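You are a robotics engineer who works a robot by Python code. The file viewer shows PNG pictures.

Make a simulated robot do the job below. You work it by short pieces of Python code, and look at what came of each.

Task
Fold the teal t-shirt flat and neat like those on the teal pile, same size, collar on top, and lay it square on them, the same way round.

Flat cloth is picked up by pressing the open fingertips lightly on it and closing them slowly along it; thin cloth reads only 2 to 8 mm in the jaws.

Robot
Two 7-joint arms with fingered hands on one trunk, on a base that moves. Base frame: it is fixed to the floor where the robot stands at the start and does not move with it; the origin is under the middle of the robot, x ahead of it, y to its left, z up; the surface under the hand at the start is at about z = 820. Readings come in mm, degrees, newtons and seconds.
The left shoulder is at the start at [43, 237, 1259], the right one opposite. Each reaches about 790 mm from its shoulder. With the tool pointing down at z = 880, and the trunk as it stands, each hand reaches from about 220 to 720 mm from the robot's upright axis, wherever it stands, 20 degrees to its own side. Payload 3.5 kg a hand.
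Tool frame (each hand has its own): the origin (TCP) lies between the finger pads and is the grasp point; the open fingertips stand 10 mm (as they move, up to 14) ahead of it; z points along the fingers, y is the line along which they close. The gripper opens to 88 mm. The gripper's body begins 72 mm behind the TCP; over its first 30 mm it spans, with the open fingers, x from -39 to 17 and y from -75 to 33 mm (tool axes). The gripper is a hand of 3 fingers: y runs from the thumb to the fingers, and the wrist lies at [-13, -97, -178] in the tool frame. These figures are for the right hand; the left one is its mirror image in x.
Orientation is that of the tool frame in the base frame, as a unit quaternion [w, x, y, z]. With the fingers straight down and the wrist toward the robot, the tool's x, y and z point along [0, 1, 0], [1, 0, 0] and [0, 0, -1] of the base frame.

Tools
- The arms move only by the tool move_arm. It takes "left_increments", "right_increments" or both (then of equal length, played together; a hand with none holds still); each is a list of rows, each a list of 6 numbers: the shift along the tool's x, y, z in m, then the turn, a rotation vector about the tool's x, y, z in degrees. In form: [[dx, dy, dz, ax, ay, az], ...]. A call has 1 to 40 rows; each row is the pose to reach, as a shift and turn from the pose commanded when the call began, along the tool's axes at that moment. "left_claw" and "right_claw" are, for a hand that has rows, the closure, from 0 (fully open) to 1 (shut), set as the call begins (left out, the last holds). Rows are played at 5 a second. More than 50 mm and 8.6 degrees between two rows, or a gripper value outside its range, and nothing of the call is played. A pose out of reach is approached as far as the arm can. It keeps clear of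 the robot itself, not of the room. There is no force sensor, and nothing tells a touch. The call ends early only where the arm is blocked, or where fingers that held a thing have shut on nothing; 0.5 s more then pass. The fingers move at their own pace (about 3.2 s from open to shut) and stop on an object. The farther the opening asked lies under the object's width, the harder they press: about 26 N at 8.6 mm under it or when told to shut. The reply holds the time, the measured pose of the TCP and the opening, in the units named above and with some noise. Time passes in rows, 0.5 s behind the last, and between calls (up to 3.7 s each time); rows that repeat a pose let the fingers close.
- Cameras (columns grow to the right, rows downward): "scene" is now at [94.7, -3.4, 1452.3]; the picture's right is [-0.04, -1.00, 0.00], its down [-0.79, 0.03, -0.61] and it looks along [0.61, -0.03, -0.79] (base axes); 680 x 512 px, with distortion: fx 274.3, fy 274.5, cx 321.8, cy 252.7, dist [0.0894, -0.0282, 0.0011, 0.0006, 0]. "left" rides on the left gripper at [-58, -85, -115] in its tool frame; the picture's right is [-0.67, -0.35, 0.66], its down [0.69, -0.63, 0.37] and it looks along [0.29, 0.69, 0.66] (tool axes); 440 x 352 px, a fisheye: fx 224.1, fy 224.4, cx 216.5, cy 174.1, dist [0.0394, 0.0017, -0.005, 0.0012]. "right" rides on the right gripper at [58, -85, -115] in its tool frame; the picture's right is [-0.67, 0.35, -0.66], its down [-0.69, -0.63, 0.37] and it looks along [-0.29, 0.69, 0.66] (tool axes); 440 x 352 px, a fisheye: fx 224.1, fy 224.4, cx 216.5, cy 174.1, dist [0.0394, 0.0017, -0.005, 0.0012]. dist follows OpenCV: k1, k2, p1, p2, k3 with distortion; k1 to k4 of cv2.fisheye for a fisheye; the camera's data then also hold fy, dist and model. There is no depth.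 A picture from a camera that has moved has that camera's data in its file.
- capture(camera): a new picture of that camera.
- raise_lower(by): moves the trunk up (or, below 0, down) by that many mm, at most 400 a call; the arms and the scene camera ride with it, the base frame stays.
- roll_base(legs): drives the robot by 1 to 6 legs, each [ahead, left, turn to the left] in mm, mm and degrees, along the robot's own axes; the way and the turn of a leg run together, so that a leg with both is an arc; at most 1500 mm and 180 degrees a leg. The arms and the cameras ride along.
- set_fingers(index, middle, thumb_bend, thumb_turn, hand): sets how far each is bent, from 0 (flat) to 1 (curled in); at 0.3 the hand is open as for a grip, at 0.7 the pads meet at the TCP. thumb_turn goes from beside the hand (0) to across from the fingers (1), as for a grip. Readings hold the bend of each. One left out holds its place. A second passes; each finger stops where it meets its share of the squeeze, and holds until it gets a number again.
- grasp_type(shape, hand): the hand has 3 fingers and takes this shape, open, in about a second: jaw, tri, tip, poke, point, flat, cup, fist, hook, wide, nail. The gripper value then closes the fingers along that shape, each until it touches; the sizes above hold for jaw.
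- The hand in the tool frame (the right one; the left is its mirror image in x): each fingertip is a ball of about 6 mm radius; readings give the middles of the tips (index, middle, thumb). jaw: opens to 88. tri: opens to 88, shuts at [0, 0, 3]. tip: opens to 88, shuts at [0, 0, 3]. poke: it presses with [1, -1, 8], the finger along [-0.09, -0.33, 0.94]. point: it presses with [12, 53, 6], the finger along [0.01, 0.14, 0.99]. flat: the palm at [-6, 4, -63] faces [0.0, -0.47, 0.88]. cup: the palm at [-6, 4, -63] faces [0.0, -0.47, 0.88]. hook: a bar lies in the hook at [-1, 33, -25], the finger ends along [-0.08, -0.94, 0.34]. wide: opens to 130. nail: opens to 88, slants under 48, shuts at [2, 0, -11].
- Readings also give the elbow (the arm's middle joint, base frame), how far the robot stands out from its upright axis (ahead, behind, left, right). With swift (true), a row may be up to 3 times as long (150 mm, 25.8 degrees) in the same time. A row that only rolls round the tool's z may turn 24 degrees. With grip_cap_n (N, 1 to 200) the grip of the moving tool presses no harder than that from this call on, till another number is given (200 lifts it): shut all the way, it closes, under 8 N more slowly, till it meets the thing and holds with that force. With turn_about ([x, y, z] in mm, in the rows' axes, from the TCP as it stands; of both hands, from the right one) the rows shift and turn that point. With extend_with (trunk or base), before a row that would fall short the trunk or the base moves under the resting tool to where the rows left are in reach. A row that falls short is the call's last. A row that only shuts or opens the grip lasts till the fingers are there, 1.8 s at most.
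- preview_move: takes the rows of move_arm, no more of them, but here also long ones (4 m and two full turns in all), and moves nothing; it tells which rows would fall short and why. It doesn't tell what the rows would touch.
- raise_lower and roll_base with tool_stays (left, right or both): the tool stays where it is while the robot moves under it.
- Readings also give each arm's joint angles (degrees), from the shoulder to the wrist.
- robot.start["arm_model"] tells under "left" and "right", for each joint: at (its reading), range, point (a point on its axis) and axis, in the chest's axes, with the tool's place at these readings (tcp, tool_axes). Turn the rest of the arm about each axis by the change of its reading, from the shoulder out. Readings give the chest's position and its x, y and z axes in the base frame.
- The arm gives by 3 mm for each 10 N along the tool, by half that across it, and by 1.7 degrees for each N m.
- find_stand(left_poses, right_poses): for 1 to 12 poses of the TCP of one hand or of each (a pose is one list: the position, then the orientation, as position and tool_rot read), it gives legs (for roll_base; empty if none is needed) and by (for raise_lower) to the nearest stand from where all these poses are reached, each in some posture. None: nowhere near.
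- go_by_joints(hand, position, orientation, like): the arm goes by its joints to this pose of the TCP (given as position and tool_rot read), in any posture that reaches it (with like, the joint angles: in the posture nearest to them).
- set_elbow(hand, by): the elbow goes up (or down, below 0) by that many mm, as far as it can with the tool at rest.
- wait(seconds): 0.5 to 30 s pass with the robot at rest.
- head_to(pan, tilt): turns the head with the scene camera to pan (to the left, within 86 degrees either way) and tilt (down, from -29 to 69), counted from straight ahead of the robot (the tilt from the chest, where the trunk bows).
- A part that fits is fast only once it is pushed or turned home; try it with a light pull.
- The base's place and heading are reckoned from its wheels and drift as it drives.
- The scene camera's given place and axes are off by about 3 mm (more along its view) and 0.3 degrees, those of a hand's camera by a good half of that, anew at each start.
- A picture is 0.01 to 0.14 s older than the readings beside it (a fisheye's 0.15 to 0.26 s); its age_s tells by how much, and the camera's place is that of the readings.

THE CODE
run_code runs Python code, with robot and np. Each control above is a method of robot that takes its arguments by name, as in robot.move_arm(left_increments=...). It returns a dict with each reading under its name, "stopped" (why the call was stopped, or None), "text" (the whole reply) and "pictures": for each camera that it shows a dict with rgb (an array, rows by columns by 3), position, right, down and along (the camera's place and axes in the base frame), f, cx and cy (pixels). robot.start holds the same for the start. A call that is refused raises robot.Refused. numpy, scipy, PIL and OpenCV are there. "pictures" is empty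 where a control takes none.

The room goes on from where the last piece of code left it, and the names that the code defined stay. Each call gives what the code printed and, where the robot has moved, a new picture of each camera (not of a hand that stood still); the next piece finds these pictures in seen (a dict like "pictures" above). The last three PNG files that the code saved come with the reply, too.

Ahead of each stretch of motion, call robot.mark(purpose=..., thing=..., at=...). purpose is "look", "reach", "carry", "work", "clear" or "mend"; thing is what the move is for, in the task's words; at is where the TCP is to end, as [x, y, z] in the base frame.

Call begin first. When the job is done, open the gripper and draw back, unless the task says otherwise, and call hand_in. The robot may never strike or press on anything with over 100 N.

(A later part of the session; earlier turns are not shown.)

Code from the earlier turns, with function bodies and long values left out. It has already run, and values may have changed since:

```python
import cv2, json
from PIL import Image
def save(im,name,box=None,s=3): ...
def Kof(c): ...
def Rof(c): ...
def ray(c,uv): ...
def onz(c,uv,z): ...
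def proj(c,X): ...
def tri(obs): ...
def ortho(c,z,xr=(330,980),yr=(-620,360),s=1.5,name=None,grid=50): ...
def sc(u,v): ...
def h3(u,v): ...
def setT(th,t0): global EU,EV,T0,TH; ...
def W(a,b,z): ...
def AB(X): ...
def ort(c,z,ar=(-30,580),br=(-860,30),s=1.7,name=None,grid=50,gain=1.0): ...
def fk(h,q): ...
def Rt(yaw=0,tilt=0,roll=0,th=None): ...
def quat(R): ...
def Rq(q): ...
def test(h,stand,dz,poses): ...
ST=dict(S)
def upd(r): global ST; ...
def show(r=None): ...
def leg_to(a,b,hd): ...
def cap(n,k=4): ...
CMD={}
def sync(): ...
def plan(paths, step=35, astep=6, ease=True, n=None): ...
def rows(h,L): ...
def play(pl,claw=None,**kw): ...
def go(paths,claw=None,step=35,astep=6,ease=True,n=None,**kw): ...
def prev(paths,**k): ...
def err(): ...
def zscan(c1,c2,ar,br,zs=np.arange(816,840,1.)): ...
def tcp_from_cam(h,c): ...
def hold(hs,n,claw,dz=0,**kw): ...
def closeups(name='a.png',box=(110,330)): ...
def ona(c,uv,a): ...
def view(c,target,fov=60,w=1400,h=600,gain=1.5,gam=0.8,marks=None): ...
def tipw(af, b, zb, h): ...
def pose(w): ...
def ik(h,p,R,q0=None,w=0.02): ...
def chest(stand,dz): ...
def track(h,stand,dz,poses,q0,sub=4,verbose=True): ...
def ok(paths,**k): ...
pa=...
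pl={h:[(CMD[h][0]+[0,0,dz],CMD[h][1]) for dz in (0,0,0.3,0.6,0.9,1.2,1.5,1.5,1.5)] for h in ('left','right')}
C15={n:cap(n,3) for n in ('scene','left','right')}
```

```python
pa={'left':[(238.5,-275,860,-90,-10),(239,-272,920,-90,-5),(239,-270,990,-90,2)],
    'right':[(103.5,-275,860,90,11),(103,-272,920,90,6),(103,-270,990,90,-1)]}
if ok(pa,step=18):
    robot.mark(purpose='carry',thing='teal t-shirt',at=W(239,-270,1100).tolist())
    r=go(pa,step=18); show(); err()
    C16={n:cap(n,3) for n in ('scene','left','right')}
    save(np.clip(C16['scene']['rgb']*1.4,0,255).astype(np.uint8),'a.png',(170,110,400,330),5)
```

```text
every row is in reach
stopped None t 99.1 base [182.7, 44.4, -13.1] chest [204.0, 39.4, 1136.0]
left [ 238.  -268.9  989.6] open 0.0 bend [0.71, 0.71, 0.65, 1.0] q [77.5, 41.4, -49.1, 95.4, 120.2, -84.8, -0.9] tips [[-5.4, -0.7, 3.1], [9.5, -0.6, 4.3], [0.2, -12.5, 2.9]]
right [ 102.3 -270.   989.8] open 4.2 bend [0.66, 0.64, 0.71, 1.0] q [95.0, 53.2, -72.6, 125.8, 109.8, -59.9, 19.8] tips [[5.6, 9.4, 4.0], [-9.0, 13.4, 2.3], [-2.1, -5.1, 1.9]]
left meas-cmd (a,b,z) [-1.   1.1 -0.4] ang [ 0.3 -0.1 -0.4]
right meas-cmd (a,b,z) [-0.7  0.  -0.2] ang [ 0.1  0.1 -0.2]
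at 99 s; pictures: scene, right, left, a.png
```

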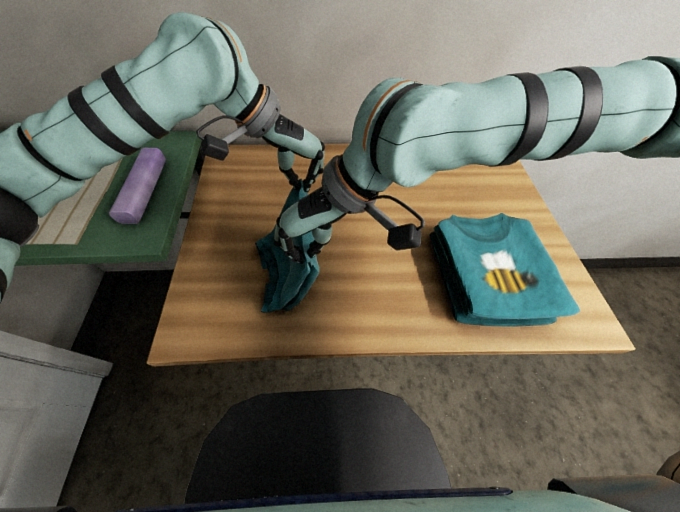

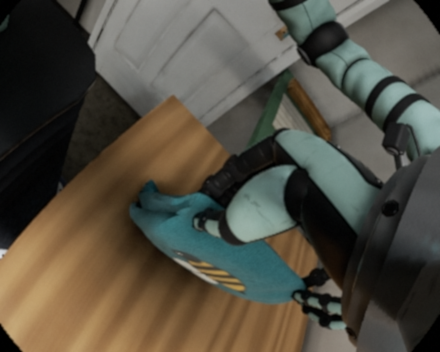

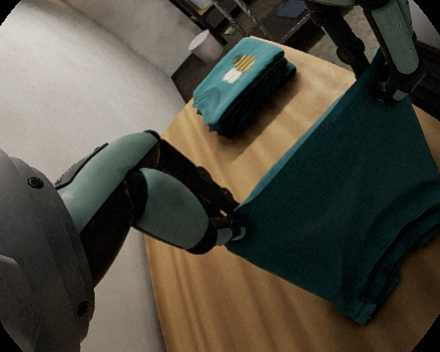

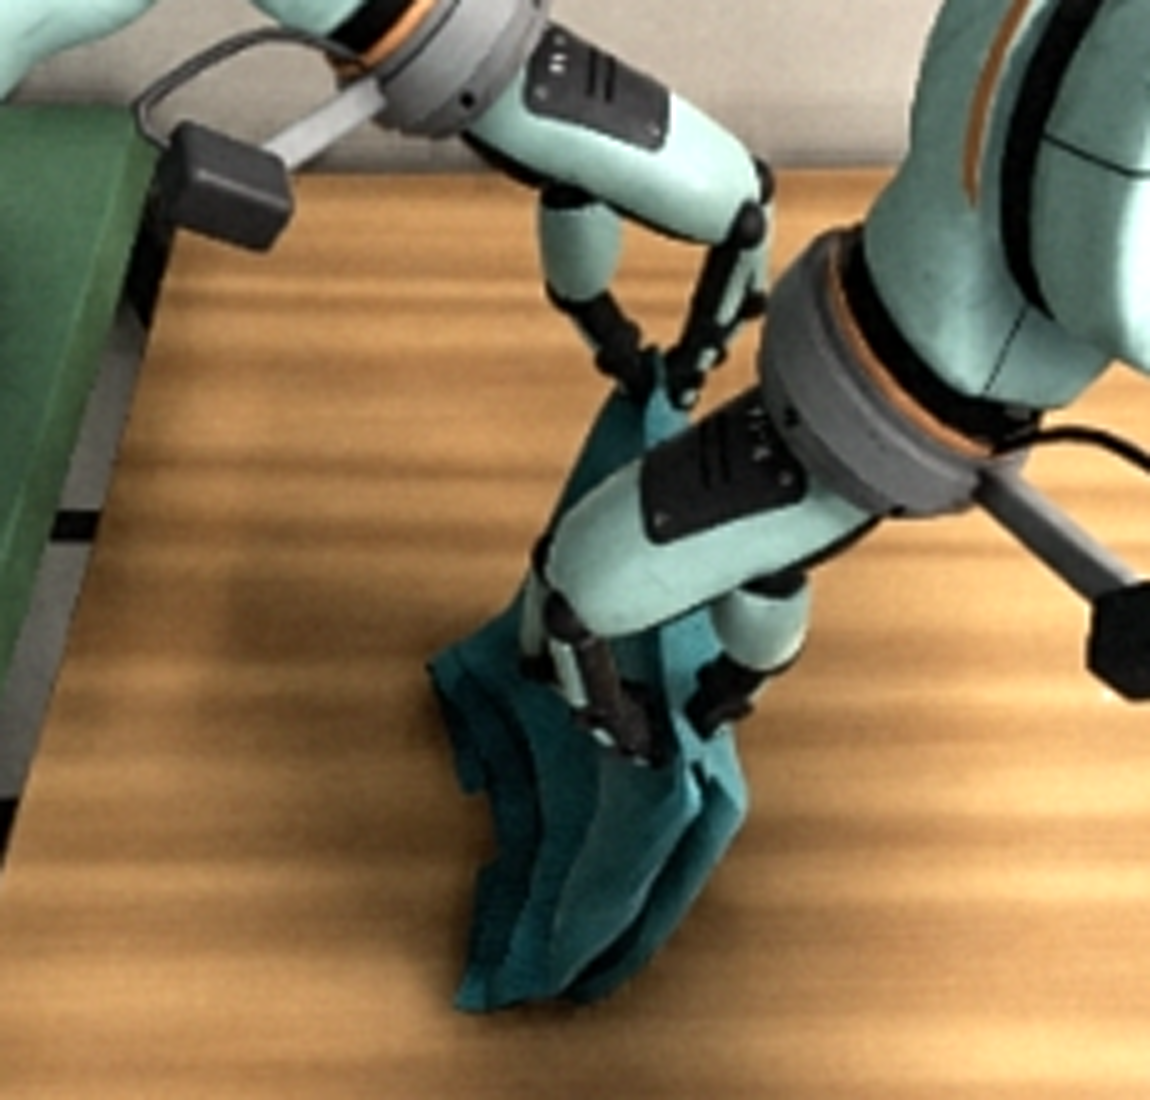

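```python
r=robot.raise_lower(by=112); show(r); print(ST['chest axes'],ST['stands out']); sync()
C17={n:cap(n,3) for n in ('scene','left','right')}
save(np.clip(C17['scene']['rgb']*1.4,0,255).astype(np.uint8),'a.png',(170,110,400,360),5)
Image.fromarray(np.hstack([view(C17['left'],(170,-265,1000),90,800,800,gain=2.5),view(C17['right'],(170,-275,1000),90,800,800)])).save('b.png')
```

```text
stopped None t 101.2 base [182.6, 44.4, -13.1] chest [172.1, 46.9, 1250.8]
left [ 238.8 -269.4 1099.6] open 0.0 bend [0.71, 0.71, 0.65, 1.0] q [74.1, 36.9, -51.8, 84.9, 122.6, -84.3, -8.5] tips [[-5.4, -0.7, 3.1], [9.5, -0.6, 4.3], [0.2, -12.5, 2.9]]
right [ 103.8 -269.9 1100.5] open 4.2 bend [0.66, 0.64, 0.71, 1.0] q [85.8, 49.5, -71.0, 118.3, 112.5, -62.2, 12.5] tips [[5.6, 9.4, 4.0], [-9.0, 13.4, 2.3], [-2.1, -5.1, 1.9]]
[[0.9726, -0.2271, -0.0488], [0.2274, 0.9738, 0.0], [0.0475, -0.0111, 0.9988]] [560.0, 260.0, 400.0, 430.0]
at 102 s; pictures: scene, right, left, a.png, b.png
```

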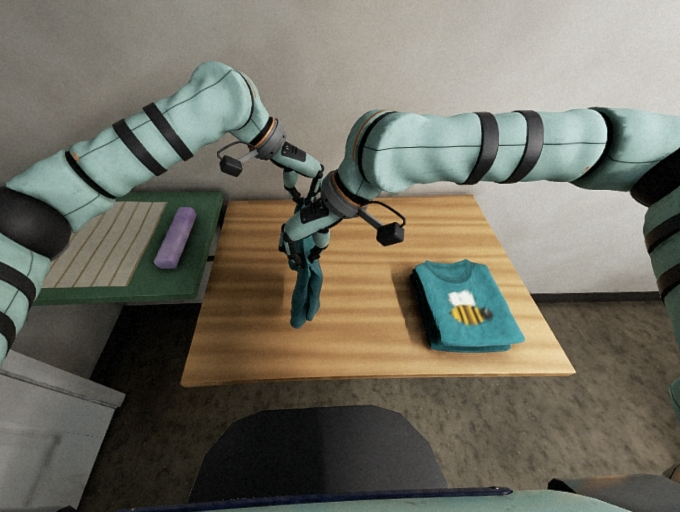

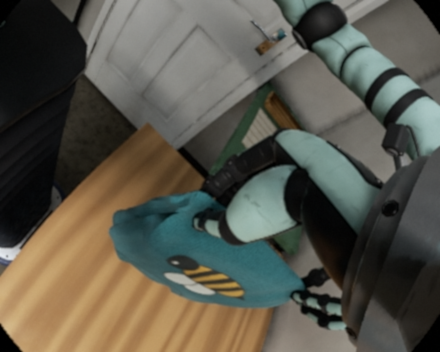

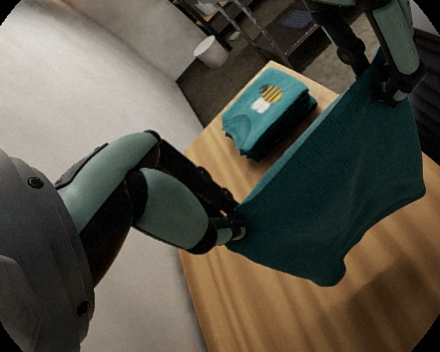

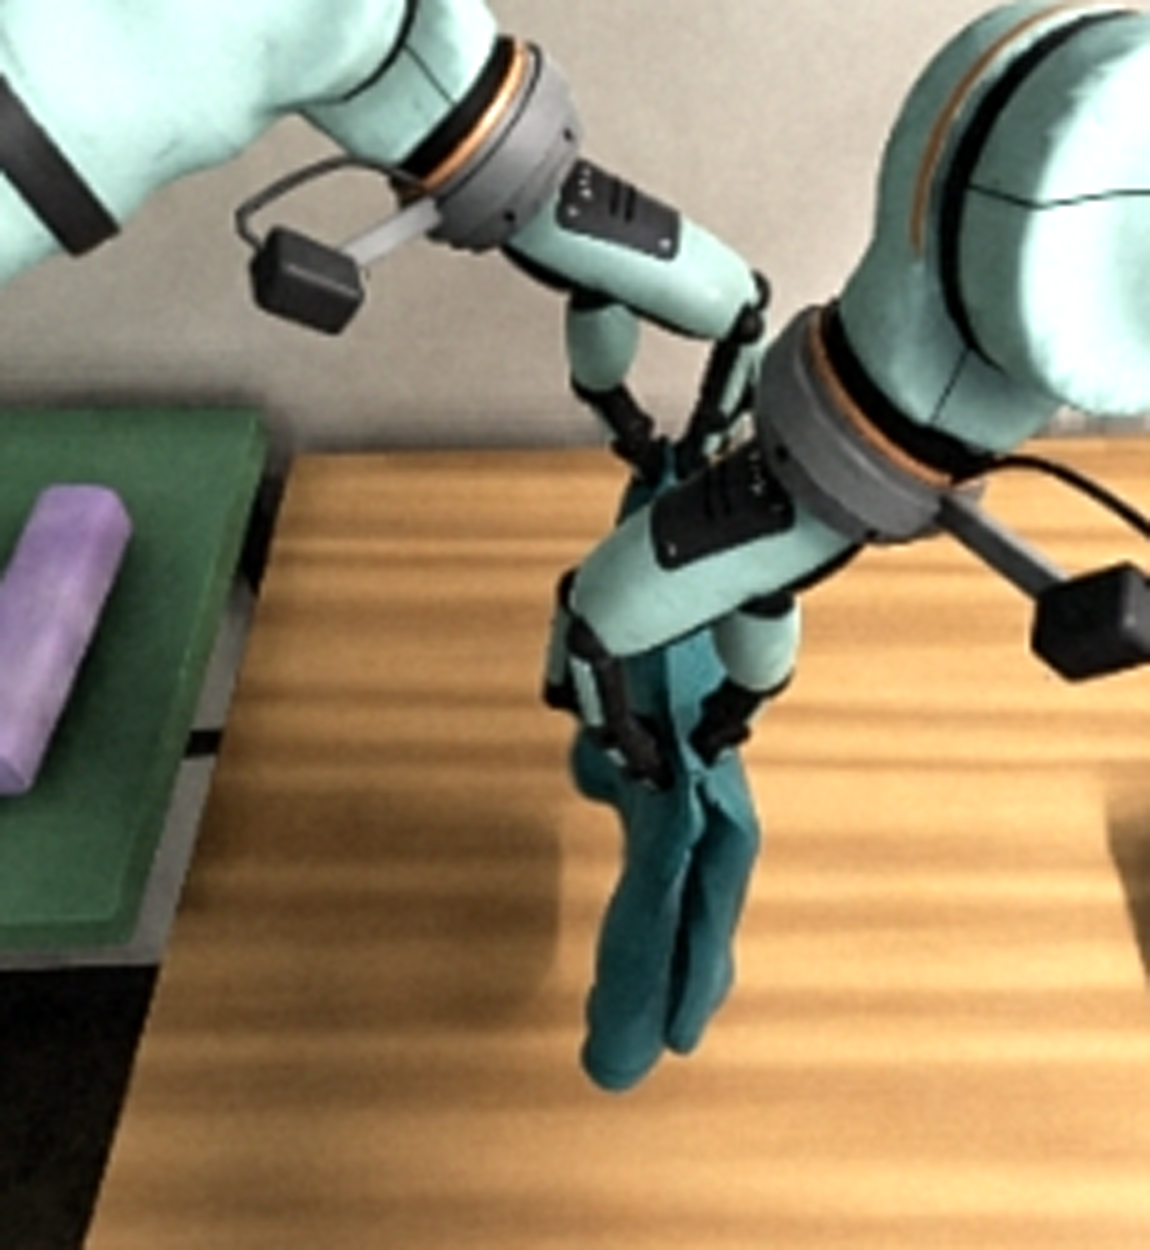

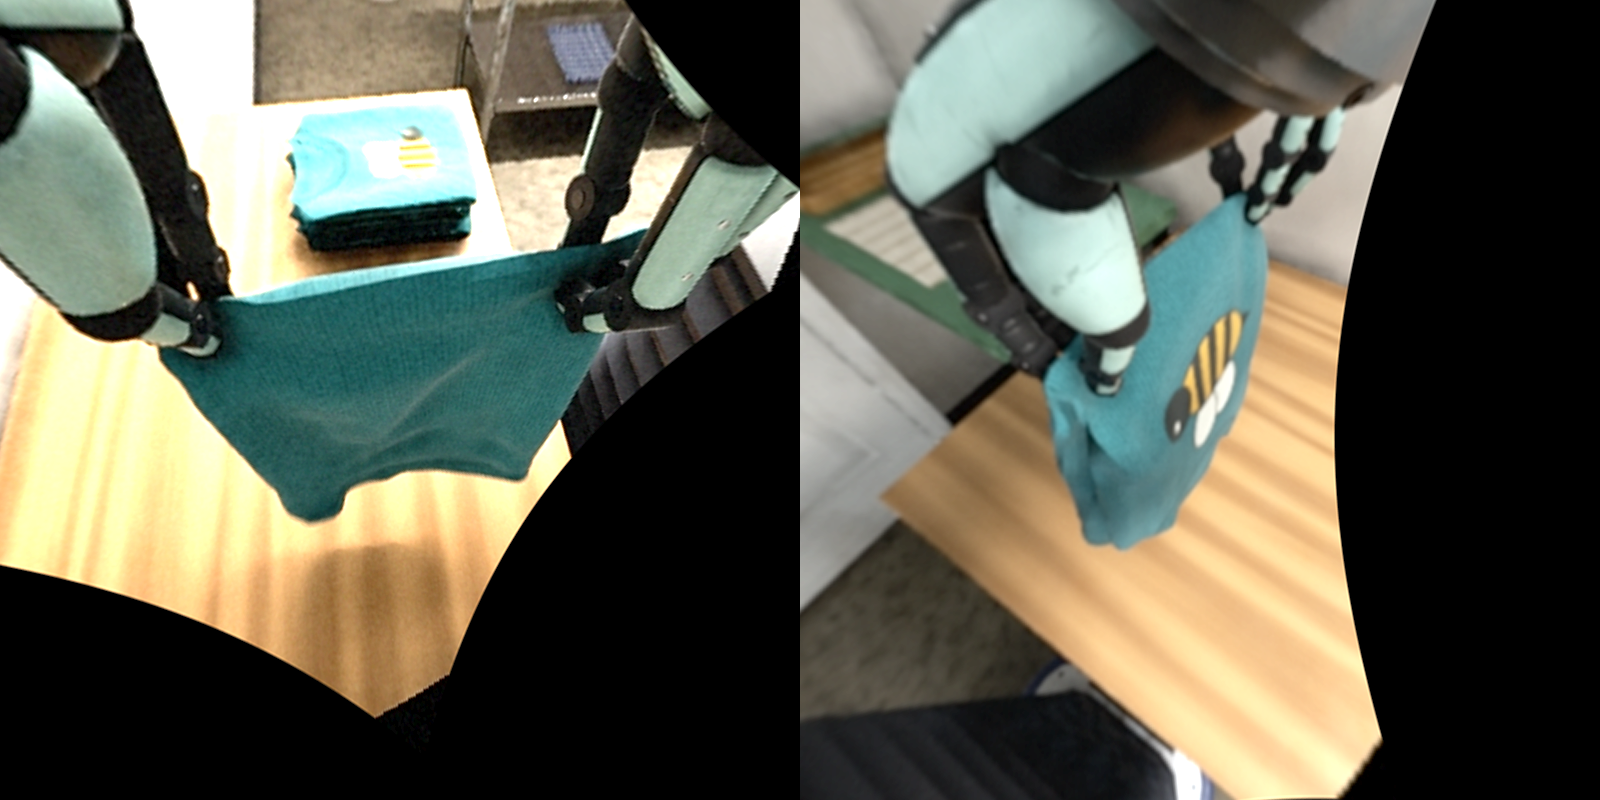

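```python
HW=68.
def pair(a,b,z,phi,t):
    c,s=np.cos(np.radians(phi)),np.sin(np.radians(phi))
    return (a+HW*c,b+HW*s,z,-90+phi,t),(a-HW*c,b-HW*s,z,90+phi,-t)
def pp(ws):
    q=[pair(*w) for w in ws]; return {'left':[x[0] for x in q],'right':[x[1] for x in q]}
print('hem corner',np.round(ona(C17['scene'],(293,326.5),83)),'shoulder',np.round(ona(C17['scene'],(306.5,320),85)))
turn=[(171+(300-171)*f,-270-55*f,1100+5*f,90*f,2+18*f) for f in (0.2,0.4,0.6,0.8,1.0)]
lay=[(270,-325,1075,90,20),(215,-325,1030,90,25),(150,-325,975,90,32),(100,-325,925,90,40),(70,-325,900,90,45)]
prev(pp(turn),step=25,astep=5)
prev(pp(turn+lay),step=40,astep=8)
```

```text
hem corner [  83. -230.  897.] shoulder [  85. -260.  923.]
every row is in reach
left fingertips at the last pose, as now bent (base frame): [[723.0, -67.0, 1104.0], [726.0, -53.0, 1103.0], [712.0, -59.0, 1100.0]]
right fingertips at the last pose, as now bent (base frame): [[683.0, -198.0, 1099.0], [682.0, -182.0, 1099.0], [696.0, -193.0, 1105.0]]
every row is in reach
left fingertips at the last pose, as now bent (base frame): [[501.0, -14.0, 899.0], [505.0, 0.0, 897.0], [494.0, -7.0, 889.0]]
right fingertips at the last pose, as now bent (base frame): [[462.0, -145.0, 892.0], [462.0, -130.0, 890.0], [472.0, -139.0, 903.0]]
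at 102 s; pictures: scene
```

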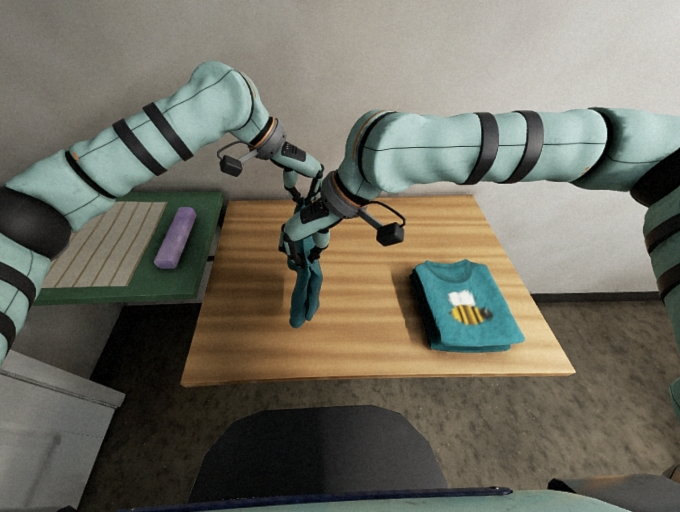

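```python
robot.mark(purpose='carry',thing='teal t-shirt',at=W(300,-555,1105).tolist())
r=go(pp(turn),step=25,astep=5); show(); err()
if not r['stopped'] and abs(AB(ST['right_position'])[1]+393)<6:
    leg=leg_to(-250,-577,0.4); print(leg)
    r=robot.roll_base(legs=[leg]); show(r); sync()
C18={n:cap(n,4) for n in ('scene','left','right')}
ort(C18['scene'],875,(-30,400),(-860,-400),2.6,name='a.png',gain=1.3);
```

```text
stopped None t 106.6 base [182.7, 44.4, -13.1] chest [172.4, 46.8, 1250.7]
left [ 299.6 -256.2 1107.2] open 0.0 bend [0.71, 0.71, 0.65, 1.0] q [70.9, 31.1, -57.4, 104.8, 55.6, -109.9, 110.0] tips [[-5.6, -0.7, 2.2], [9.5, -0.6, 4.3], [1.0, -13.5, 3.1]]
right [ 299.2 -392.5 1105.1] open 3.1 bend [0.66, 0.67, 0.71, 1.0] q [90.4, 30.7, -66.9, 54.9, 153.0, -138.5, -82.1] tips [[5.6, 9.4, 4.0], [-8.8, 10.3, 2.3], [1.0, -4.9, 1.8]]
left meas-cmd (a,b,z) [-0.4  0.8  2.2] ang [-0.2  0.   0.1]
right meas-cmd (a,b,z) [-0.8  0.5  0.1] ang [-0.2  0.   0. ]
[-1.1840474573740627, -297.0961078414977, 0.0]
stopped None t 109.2 base [115.0, -245.2, -13.7] chest [103.2, -244.0, 1250.7]
left [ 300.6 -562.7 1107.5] open 0.0 bend [0.71, 0.71, 0.65, 1.0] q [70.9, 31.0, -57.4, 104.7, 55.6, -109.8, 109.9] tips [[-5.6, -0.7, 2.2], [9.5, -0.6, 4.3], [1.0, -13.5, 3.1]]
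right [ 298.6 -698.4 1105.2] open 3.1 bend [0.66, 0.67, 0.71, 1.0] q [90.4, 30.7, -67.0, 54.8, 153.0, -138.5, -82.1] tips [[5.6, 9.4, 4.0], [-8.8, 10.3, 2.3], [1.0, -4.9, 1.8]]
at 110 s; pictures: scene, right, left, a.png
```

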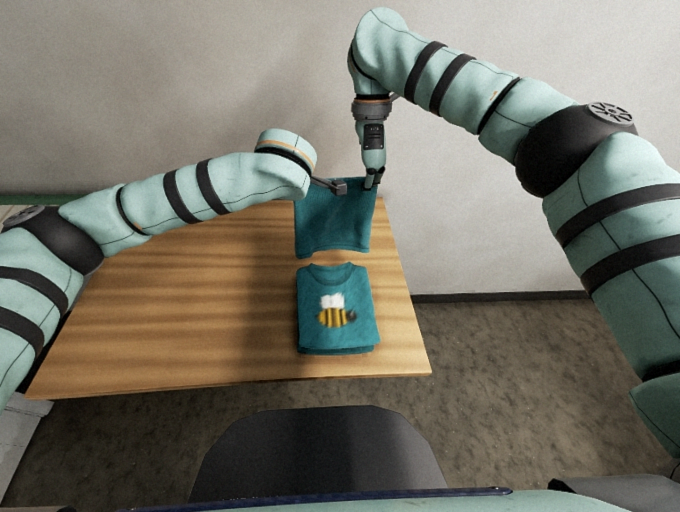

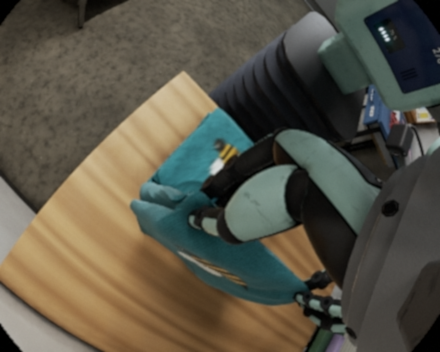

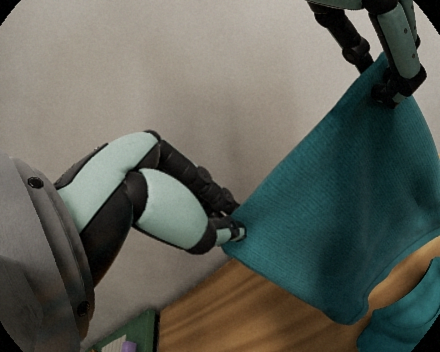

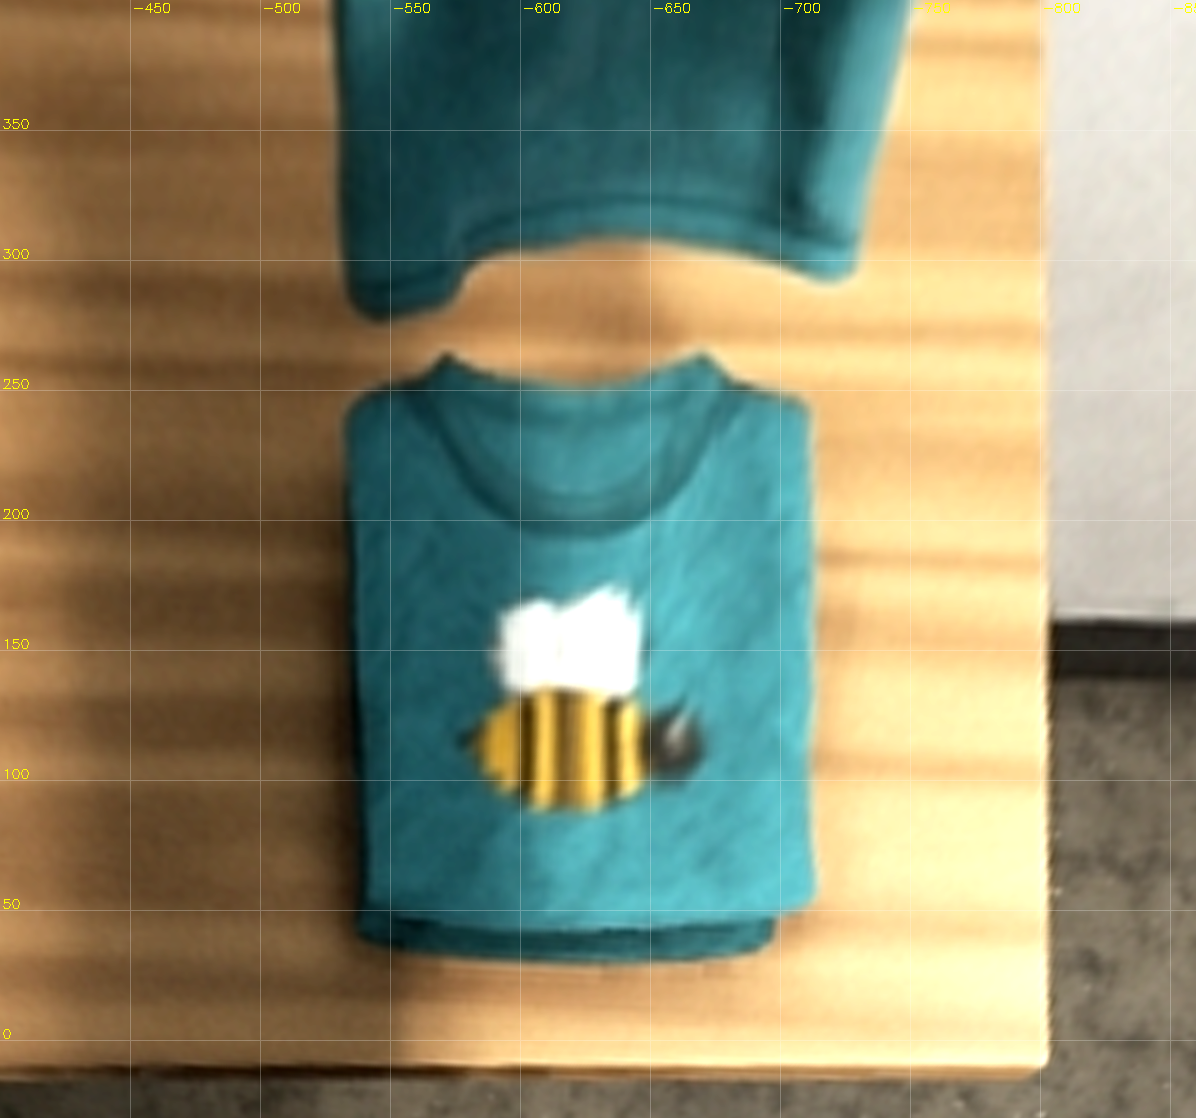

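```python
def tipsW(h):
    R=Rq(ST[h+'_tool_rot']); return [np.array(ST[h+'_position'])+R@np.array(t) for t in ST[h+'_fingertips']]
def overlay(c,box,s,pts,gain=1.3):
    im=np.clip(c['rgb']*gain,0,255).astype(np.uint8)[box[1]:box[3],box[0]:box[2]]
    im=cv2.resize(im,None,fx=s,fy=s,interpolation=cv2.INTER_CUBIC)
    for u,v in proj(c,np.array(pts)): cv2.circle(im,(int((u-box[0]+.5)*s),int((v-box[1]+.5)*s)),3,(255,0,0),-1)
    return im
Image.fromarray(overlay(C18['scene'],(270,150,410,290),8,tipsW('left')+tipsW('right'))).save('a.png')
Image.fromarray(np.hstack([view(C18['left'],(280,-610,950),70,800,800,gain=2),view(C18['right'],(280,-660,950),70,800,800)])).save('b.png')
print('pile z',zscan(C17['scene'],C18['scene'],(80,180),(-680,-570),np.arange(865,890,1.)))
print(AB(C18['left']['position']),AB(C18['right']['position']),AB(C18['scene']['position']))
Image.fromarray(np.hstack([ort(C18['left'],875,(150,350),(-730,-500),3,gain=1.5),ort(C18['right'],875,(20,220),(-740,-510),3,gain=1.3)])).save('c.png')
```

```text
pile z (np.float64(871.0), 0.943)
[ 179.89866845 -616.53849766 1186.2       ] [ 337.96077099 -754.45014234 1242.5       ] [-153.32549201 -581.76740498 1453.9       ]
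at 110 s; pictures: a.png, b.png, c.png
```

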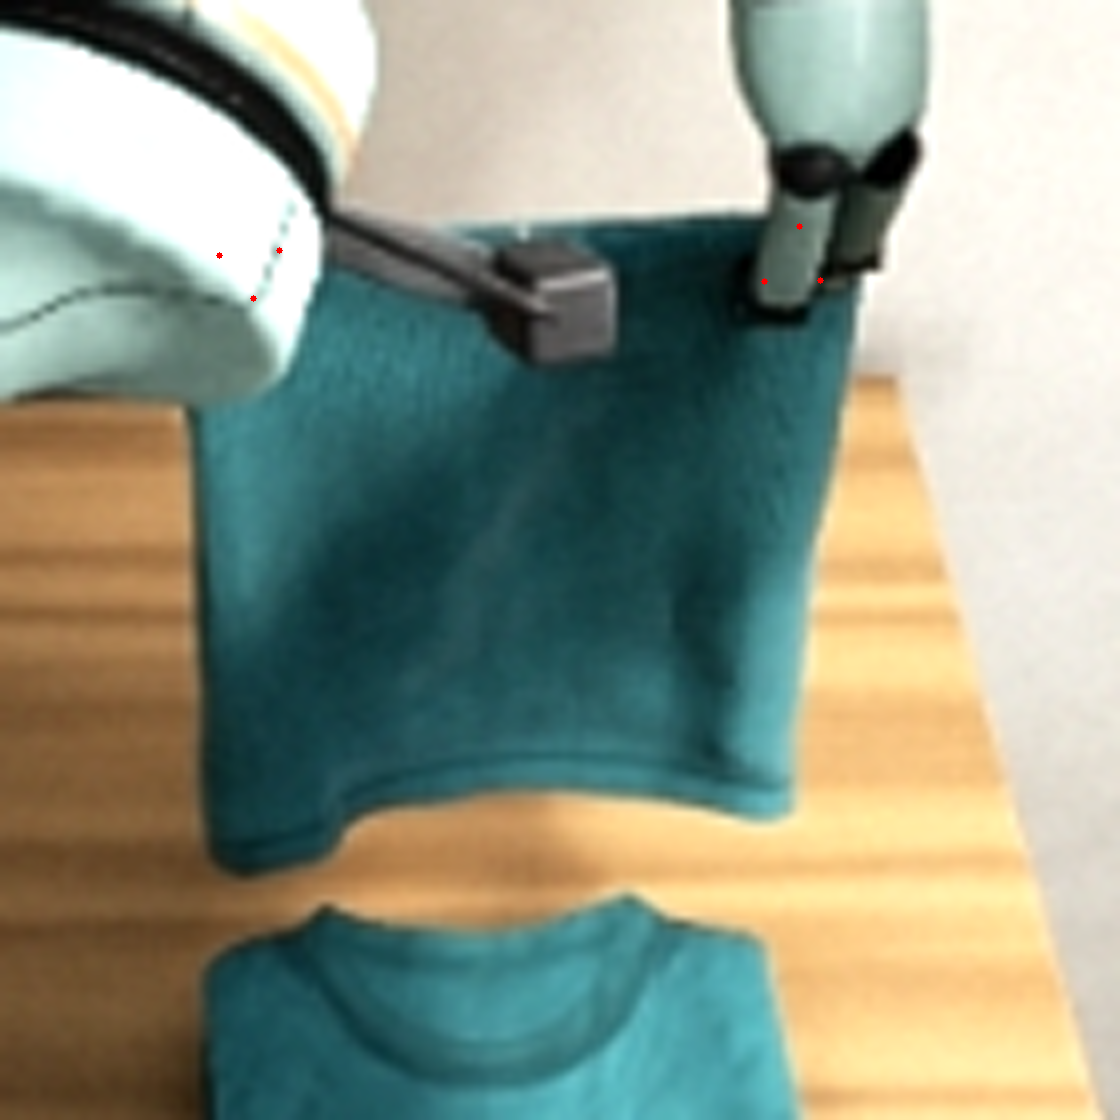

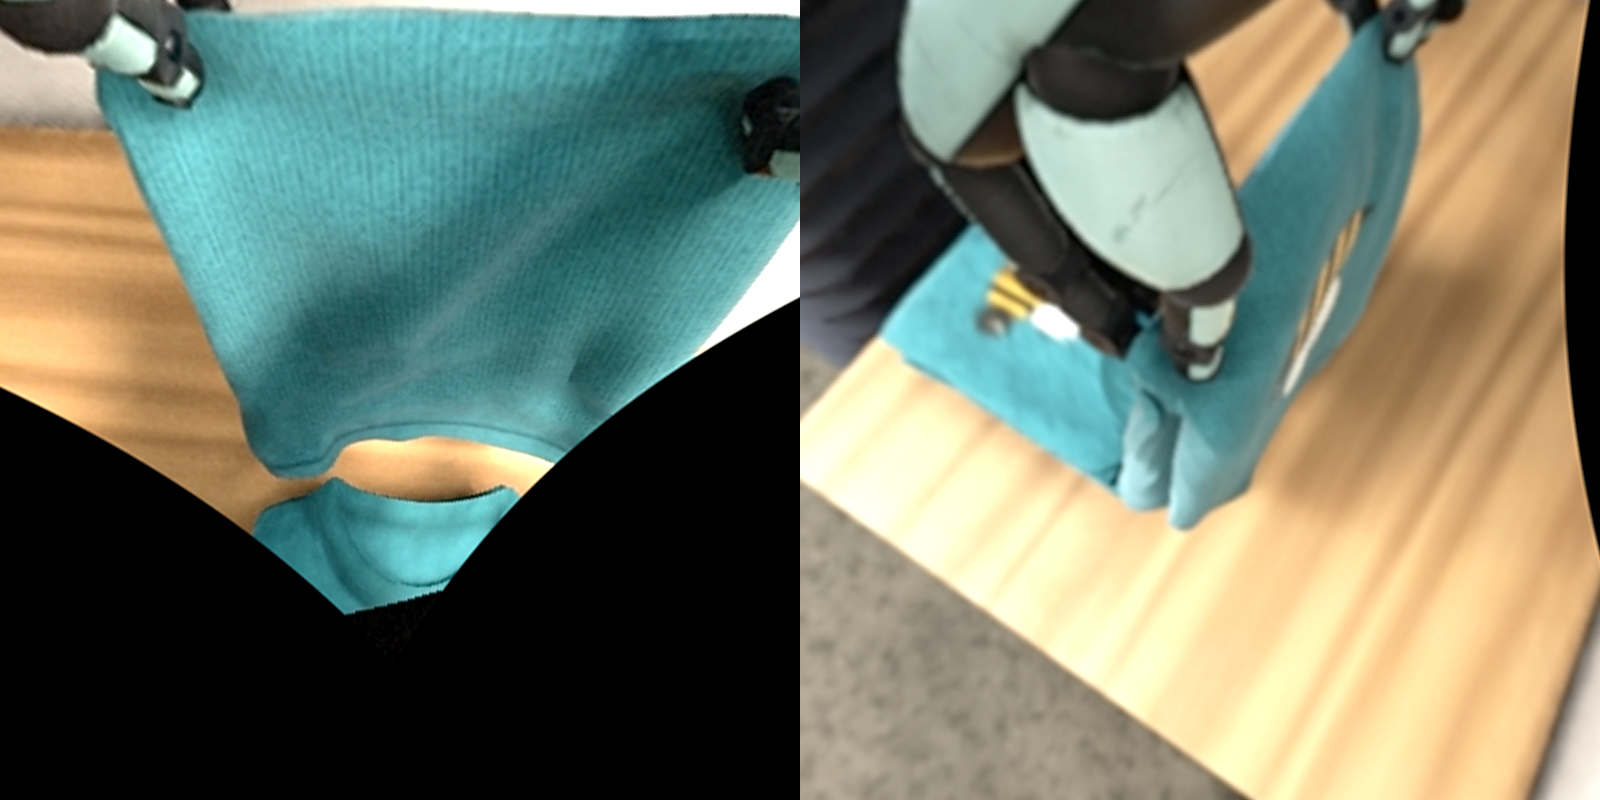

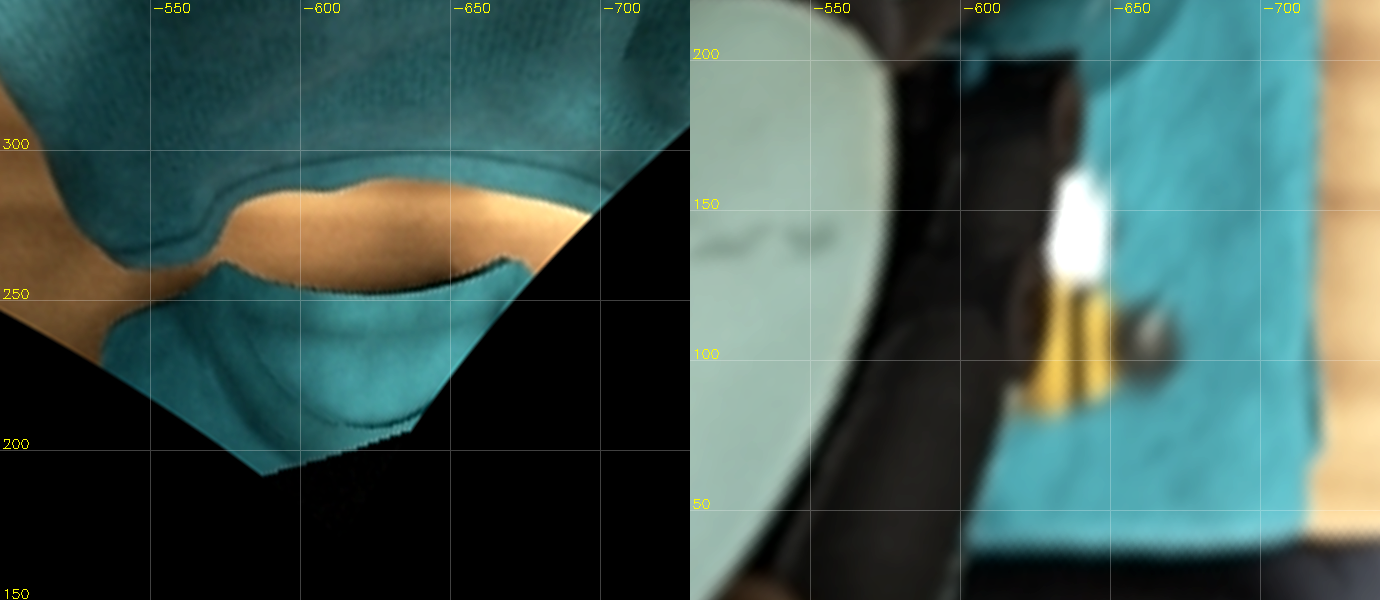

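```python
lay1=[(330,-626,1088,90,20),(332,-624,1050,90,21),(290,-624,1043,90,23),(220,-624,1037,90,28),(150,-624.5,1010,90.3,36)]
lay2=[(103,-625,968,90.7,46),(76,-626,928,91,55),(62,-626.5,902,91.4,60)]
if ok(pp(lay1+lay2),step=25):
    robot.mark(purpose='carry',thing='teal t-shirt',at=W(60,-558,902).tolist())
    r=go(pp(lay1),step=16); show(); err()
    C19={n:cap(n,3) for n in ('scene','left','right')}
    save(np.clip(C19['scene']['rgb']*1.3,0,255).astype(np.uint8),'a.png',(260,200,420,380),6)
    Image.fromarray(np.hstack([view(C19['left'],(200,-610,920),90,800,800,gain=2),view(C19['right'],(200,-660,920),90,800,800)])).save('b.png')
```

```text
every row is in reach
stopped None t 114.0 base [115.0, -245.1, -13.7] chest [101.9, -241.8, 1251.5]
left [ 149.5 -555.3 1010.2] open 0.0 bend [0.71, 0.71, 0.65, 1.0] q [45.2, 25.9, -75.2, 127.8, 21.1, -132.6, 129.7] tips [[-5.6, -0.7, 2.2], [8.7, -0.1, 4.4], [1.0, -13.5, 3.1]]
right [ 150.  -691.  1010.2] open 2.9 bend [0.66, 0.67, 0.71, 1.0] q [70.3, 46.2, -66.6, 116.2, 117.5, -112.5, -61.4] tips [[5.6, 9.4, 4.0], [-9.4, 9.9, 2.7], [1.0, -4.9, 1.8]]
left meas-cmd (a,b,z) [-0.2  1.2  0.2] ang [-0.1 -0.2  0. ]
right meas-cmd (a,b,z) [-0.4  1.5  0.2] ang [-0.1  0.1  0.1]
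at 114 s; pictures: scene, right, left, a.png, b.png
```

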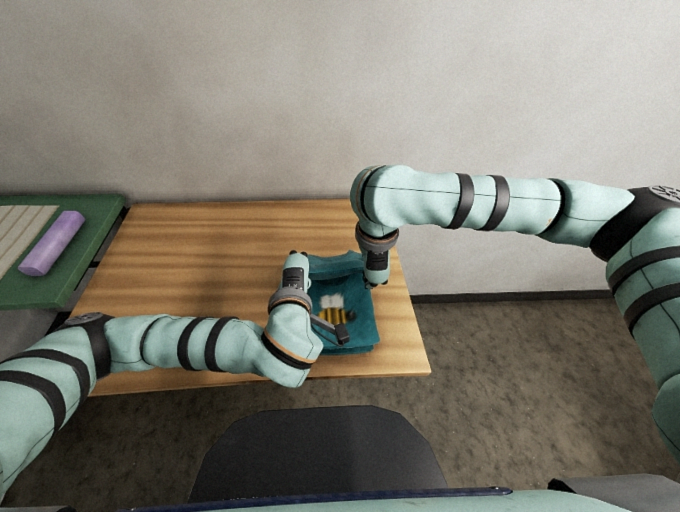

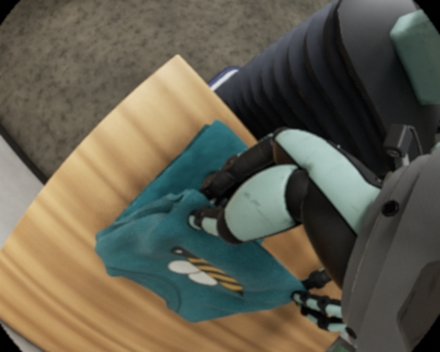

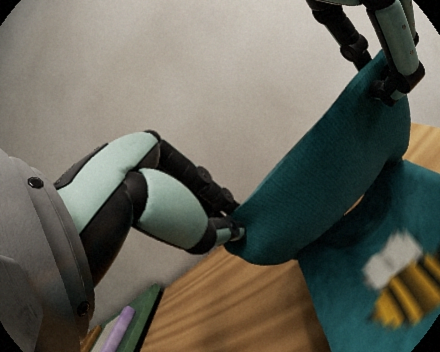

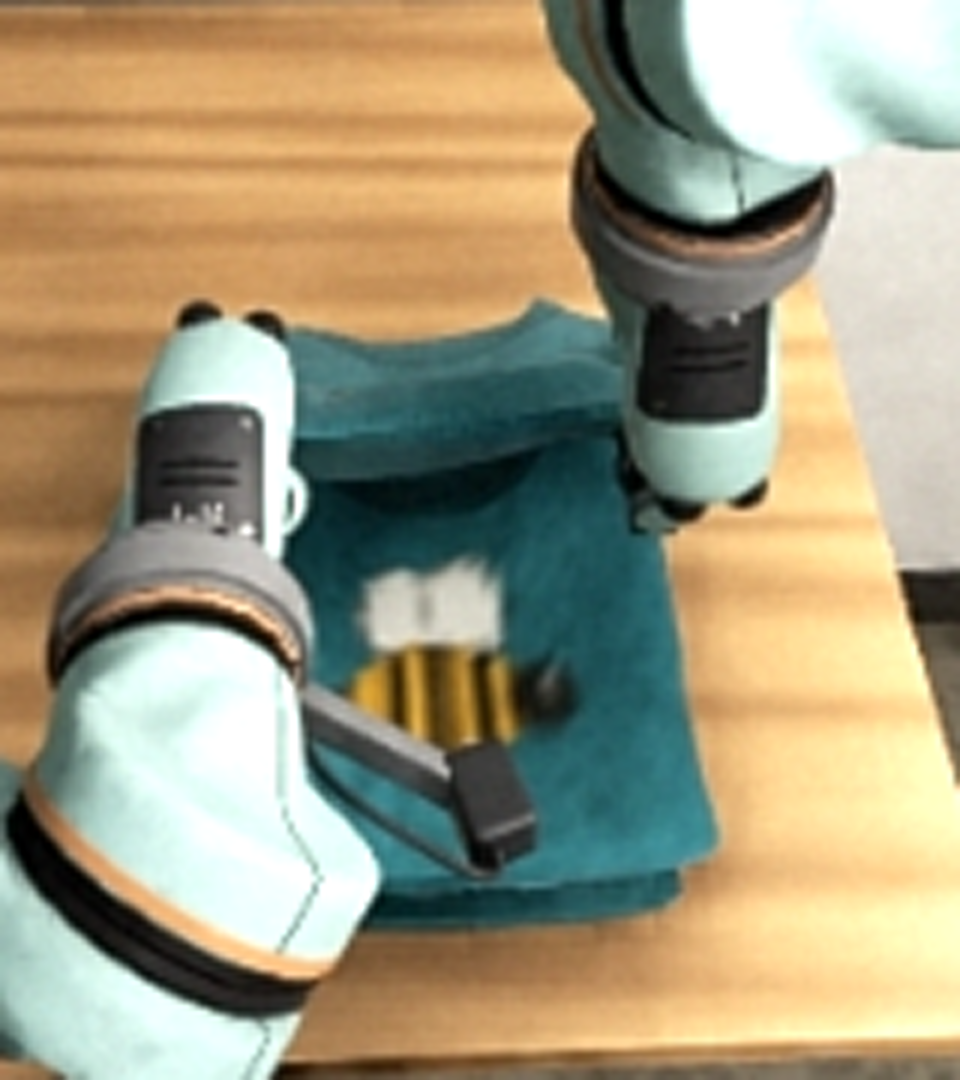

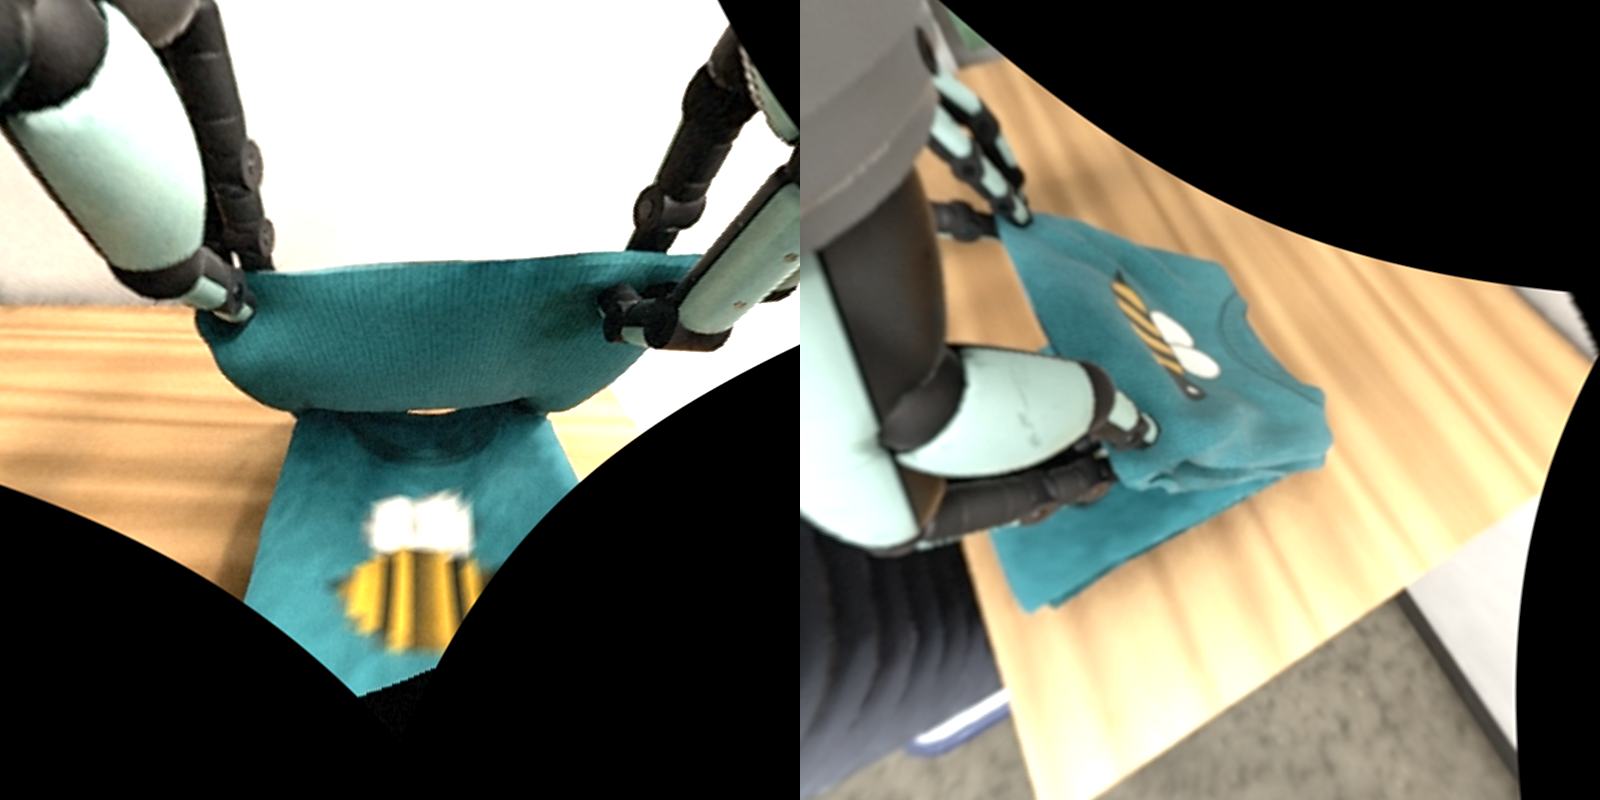

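```python
lay2=[(105,-625.5,968,90.7,46),(80,-626.5,928,91,55),(68,-627.5,903,91.4,60)]
r=go(pp(lay2),step=12); show(); err()
C20={n:cap(n,4) for n in ('scene','left','right')}
ort(C20['scene'],892,(-30,320),(-790,-460),3.2,name='a.png',gain=1.3)
Image.fromarray(np.hstack([view(C20['left'],(120,-620,890),90,800,700,gain=2),view(C20['right'],(150,-650,890),100,800,700)])).save('b.png')
```

```text
stopped None t 117.2 base [115.0, -245.1, -13.7] chest [100.4, -241.5, 1250.6]
left [  65.1 -558.4  903.1] open 0.0 bend [0.71, 0.71, 0.65, 1.0] q [28.0, 18.9, -97.4, 103.2, -24.1, -133.0, 147.3] tips [[-5.1, -2.0, 2.5], [8.7, -0.1, 4.4], [1.0, -13.5, 3.1]]
right [  68.3 -693.8  903.5] open 2.3 bend [0.67, 0.69, 0.71, 1.0] q [48.5, 41.9, -83.7, 134.3, 63.5, -115.5, -42.8] tips [[5.5, 7.7, 4.2], [-9.2, 8.4, 2.3], [1.6, -6.3, 3.0]]
left meas-cmd (a,b,z) [-1.3  1.1  0.1] ang [ 0.1 -0.2 -0.2]
right meas-cmd (a,b,z) [-1.4  1.6  0.5] ang [-0.2  0.1 -0.3]
at 118 s; pictures: scene, right, left, a.png, b.png
```

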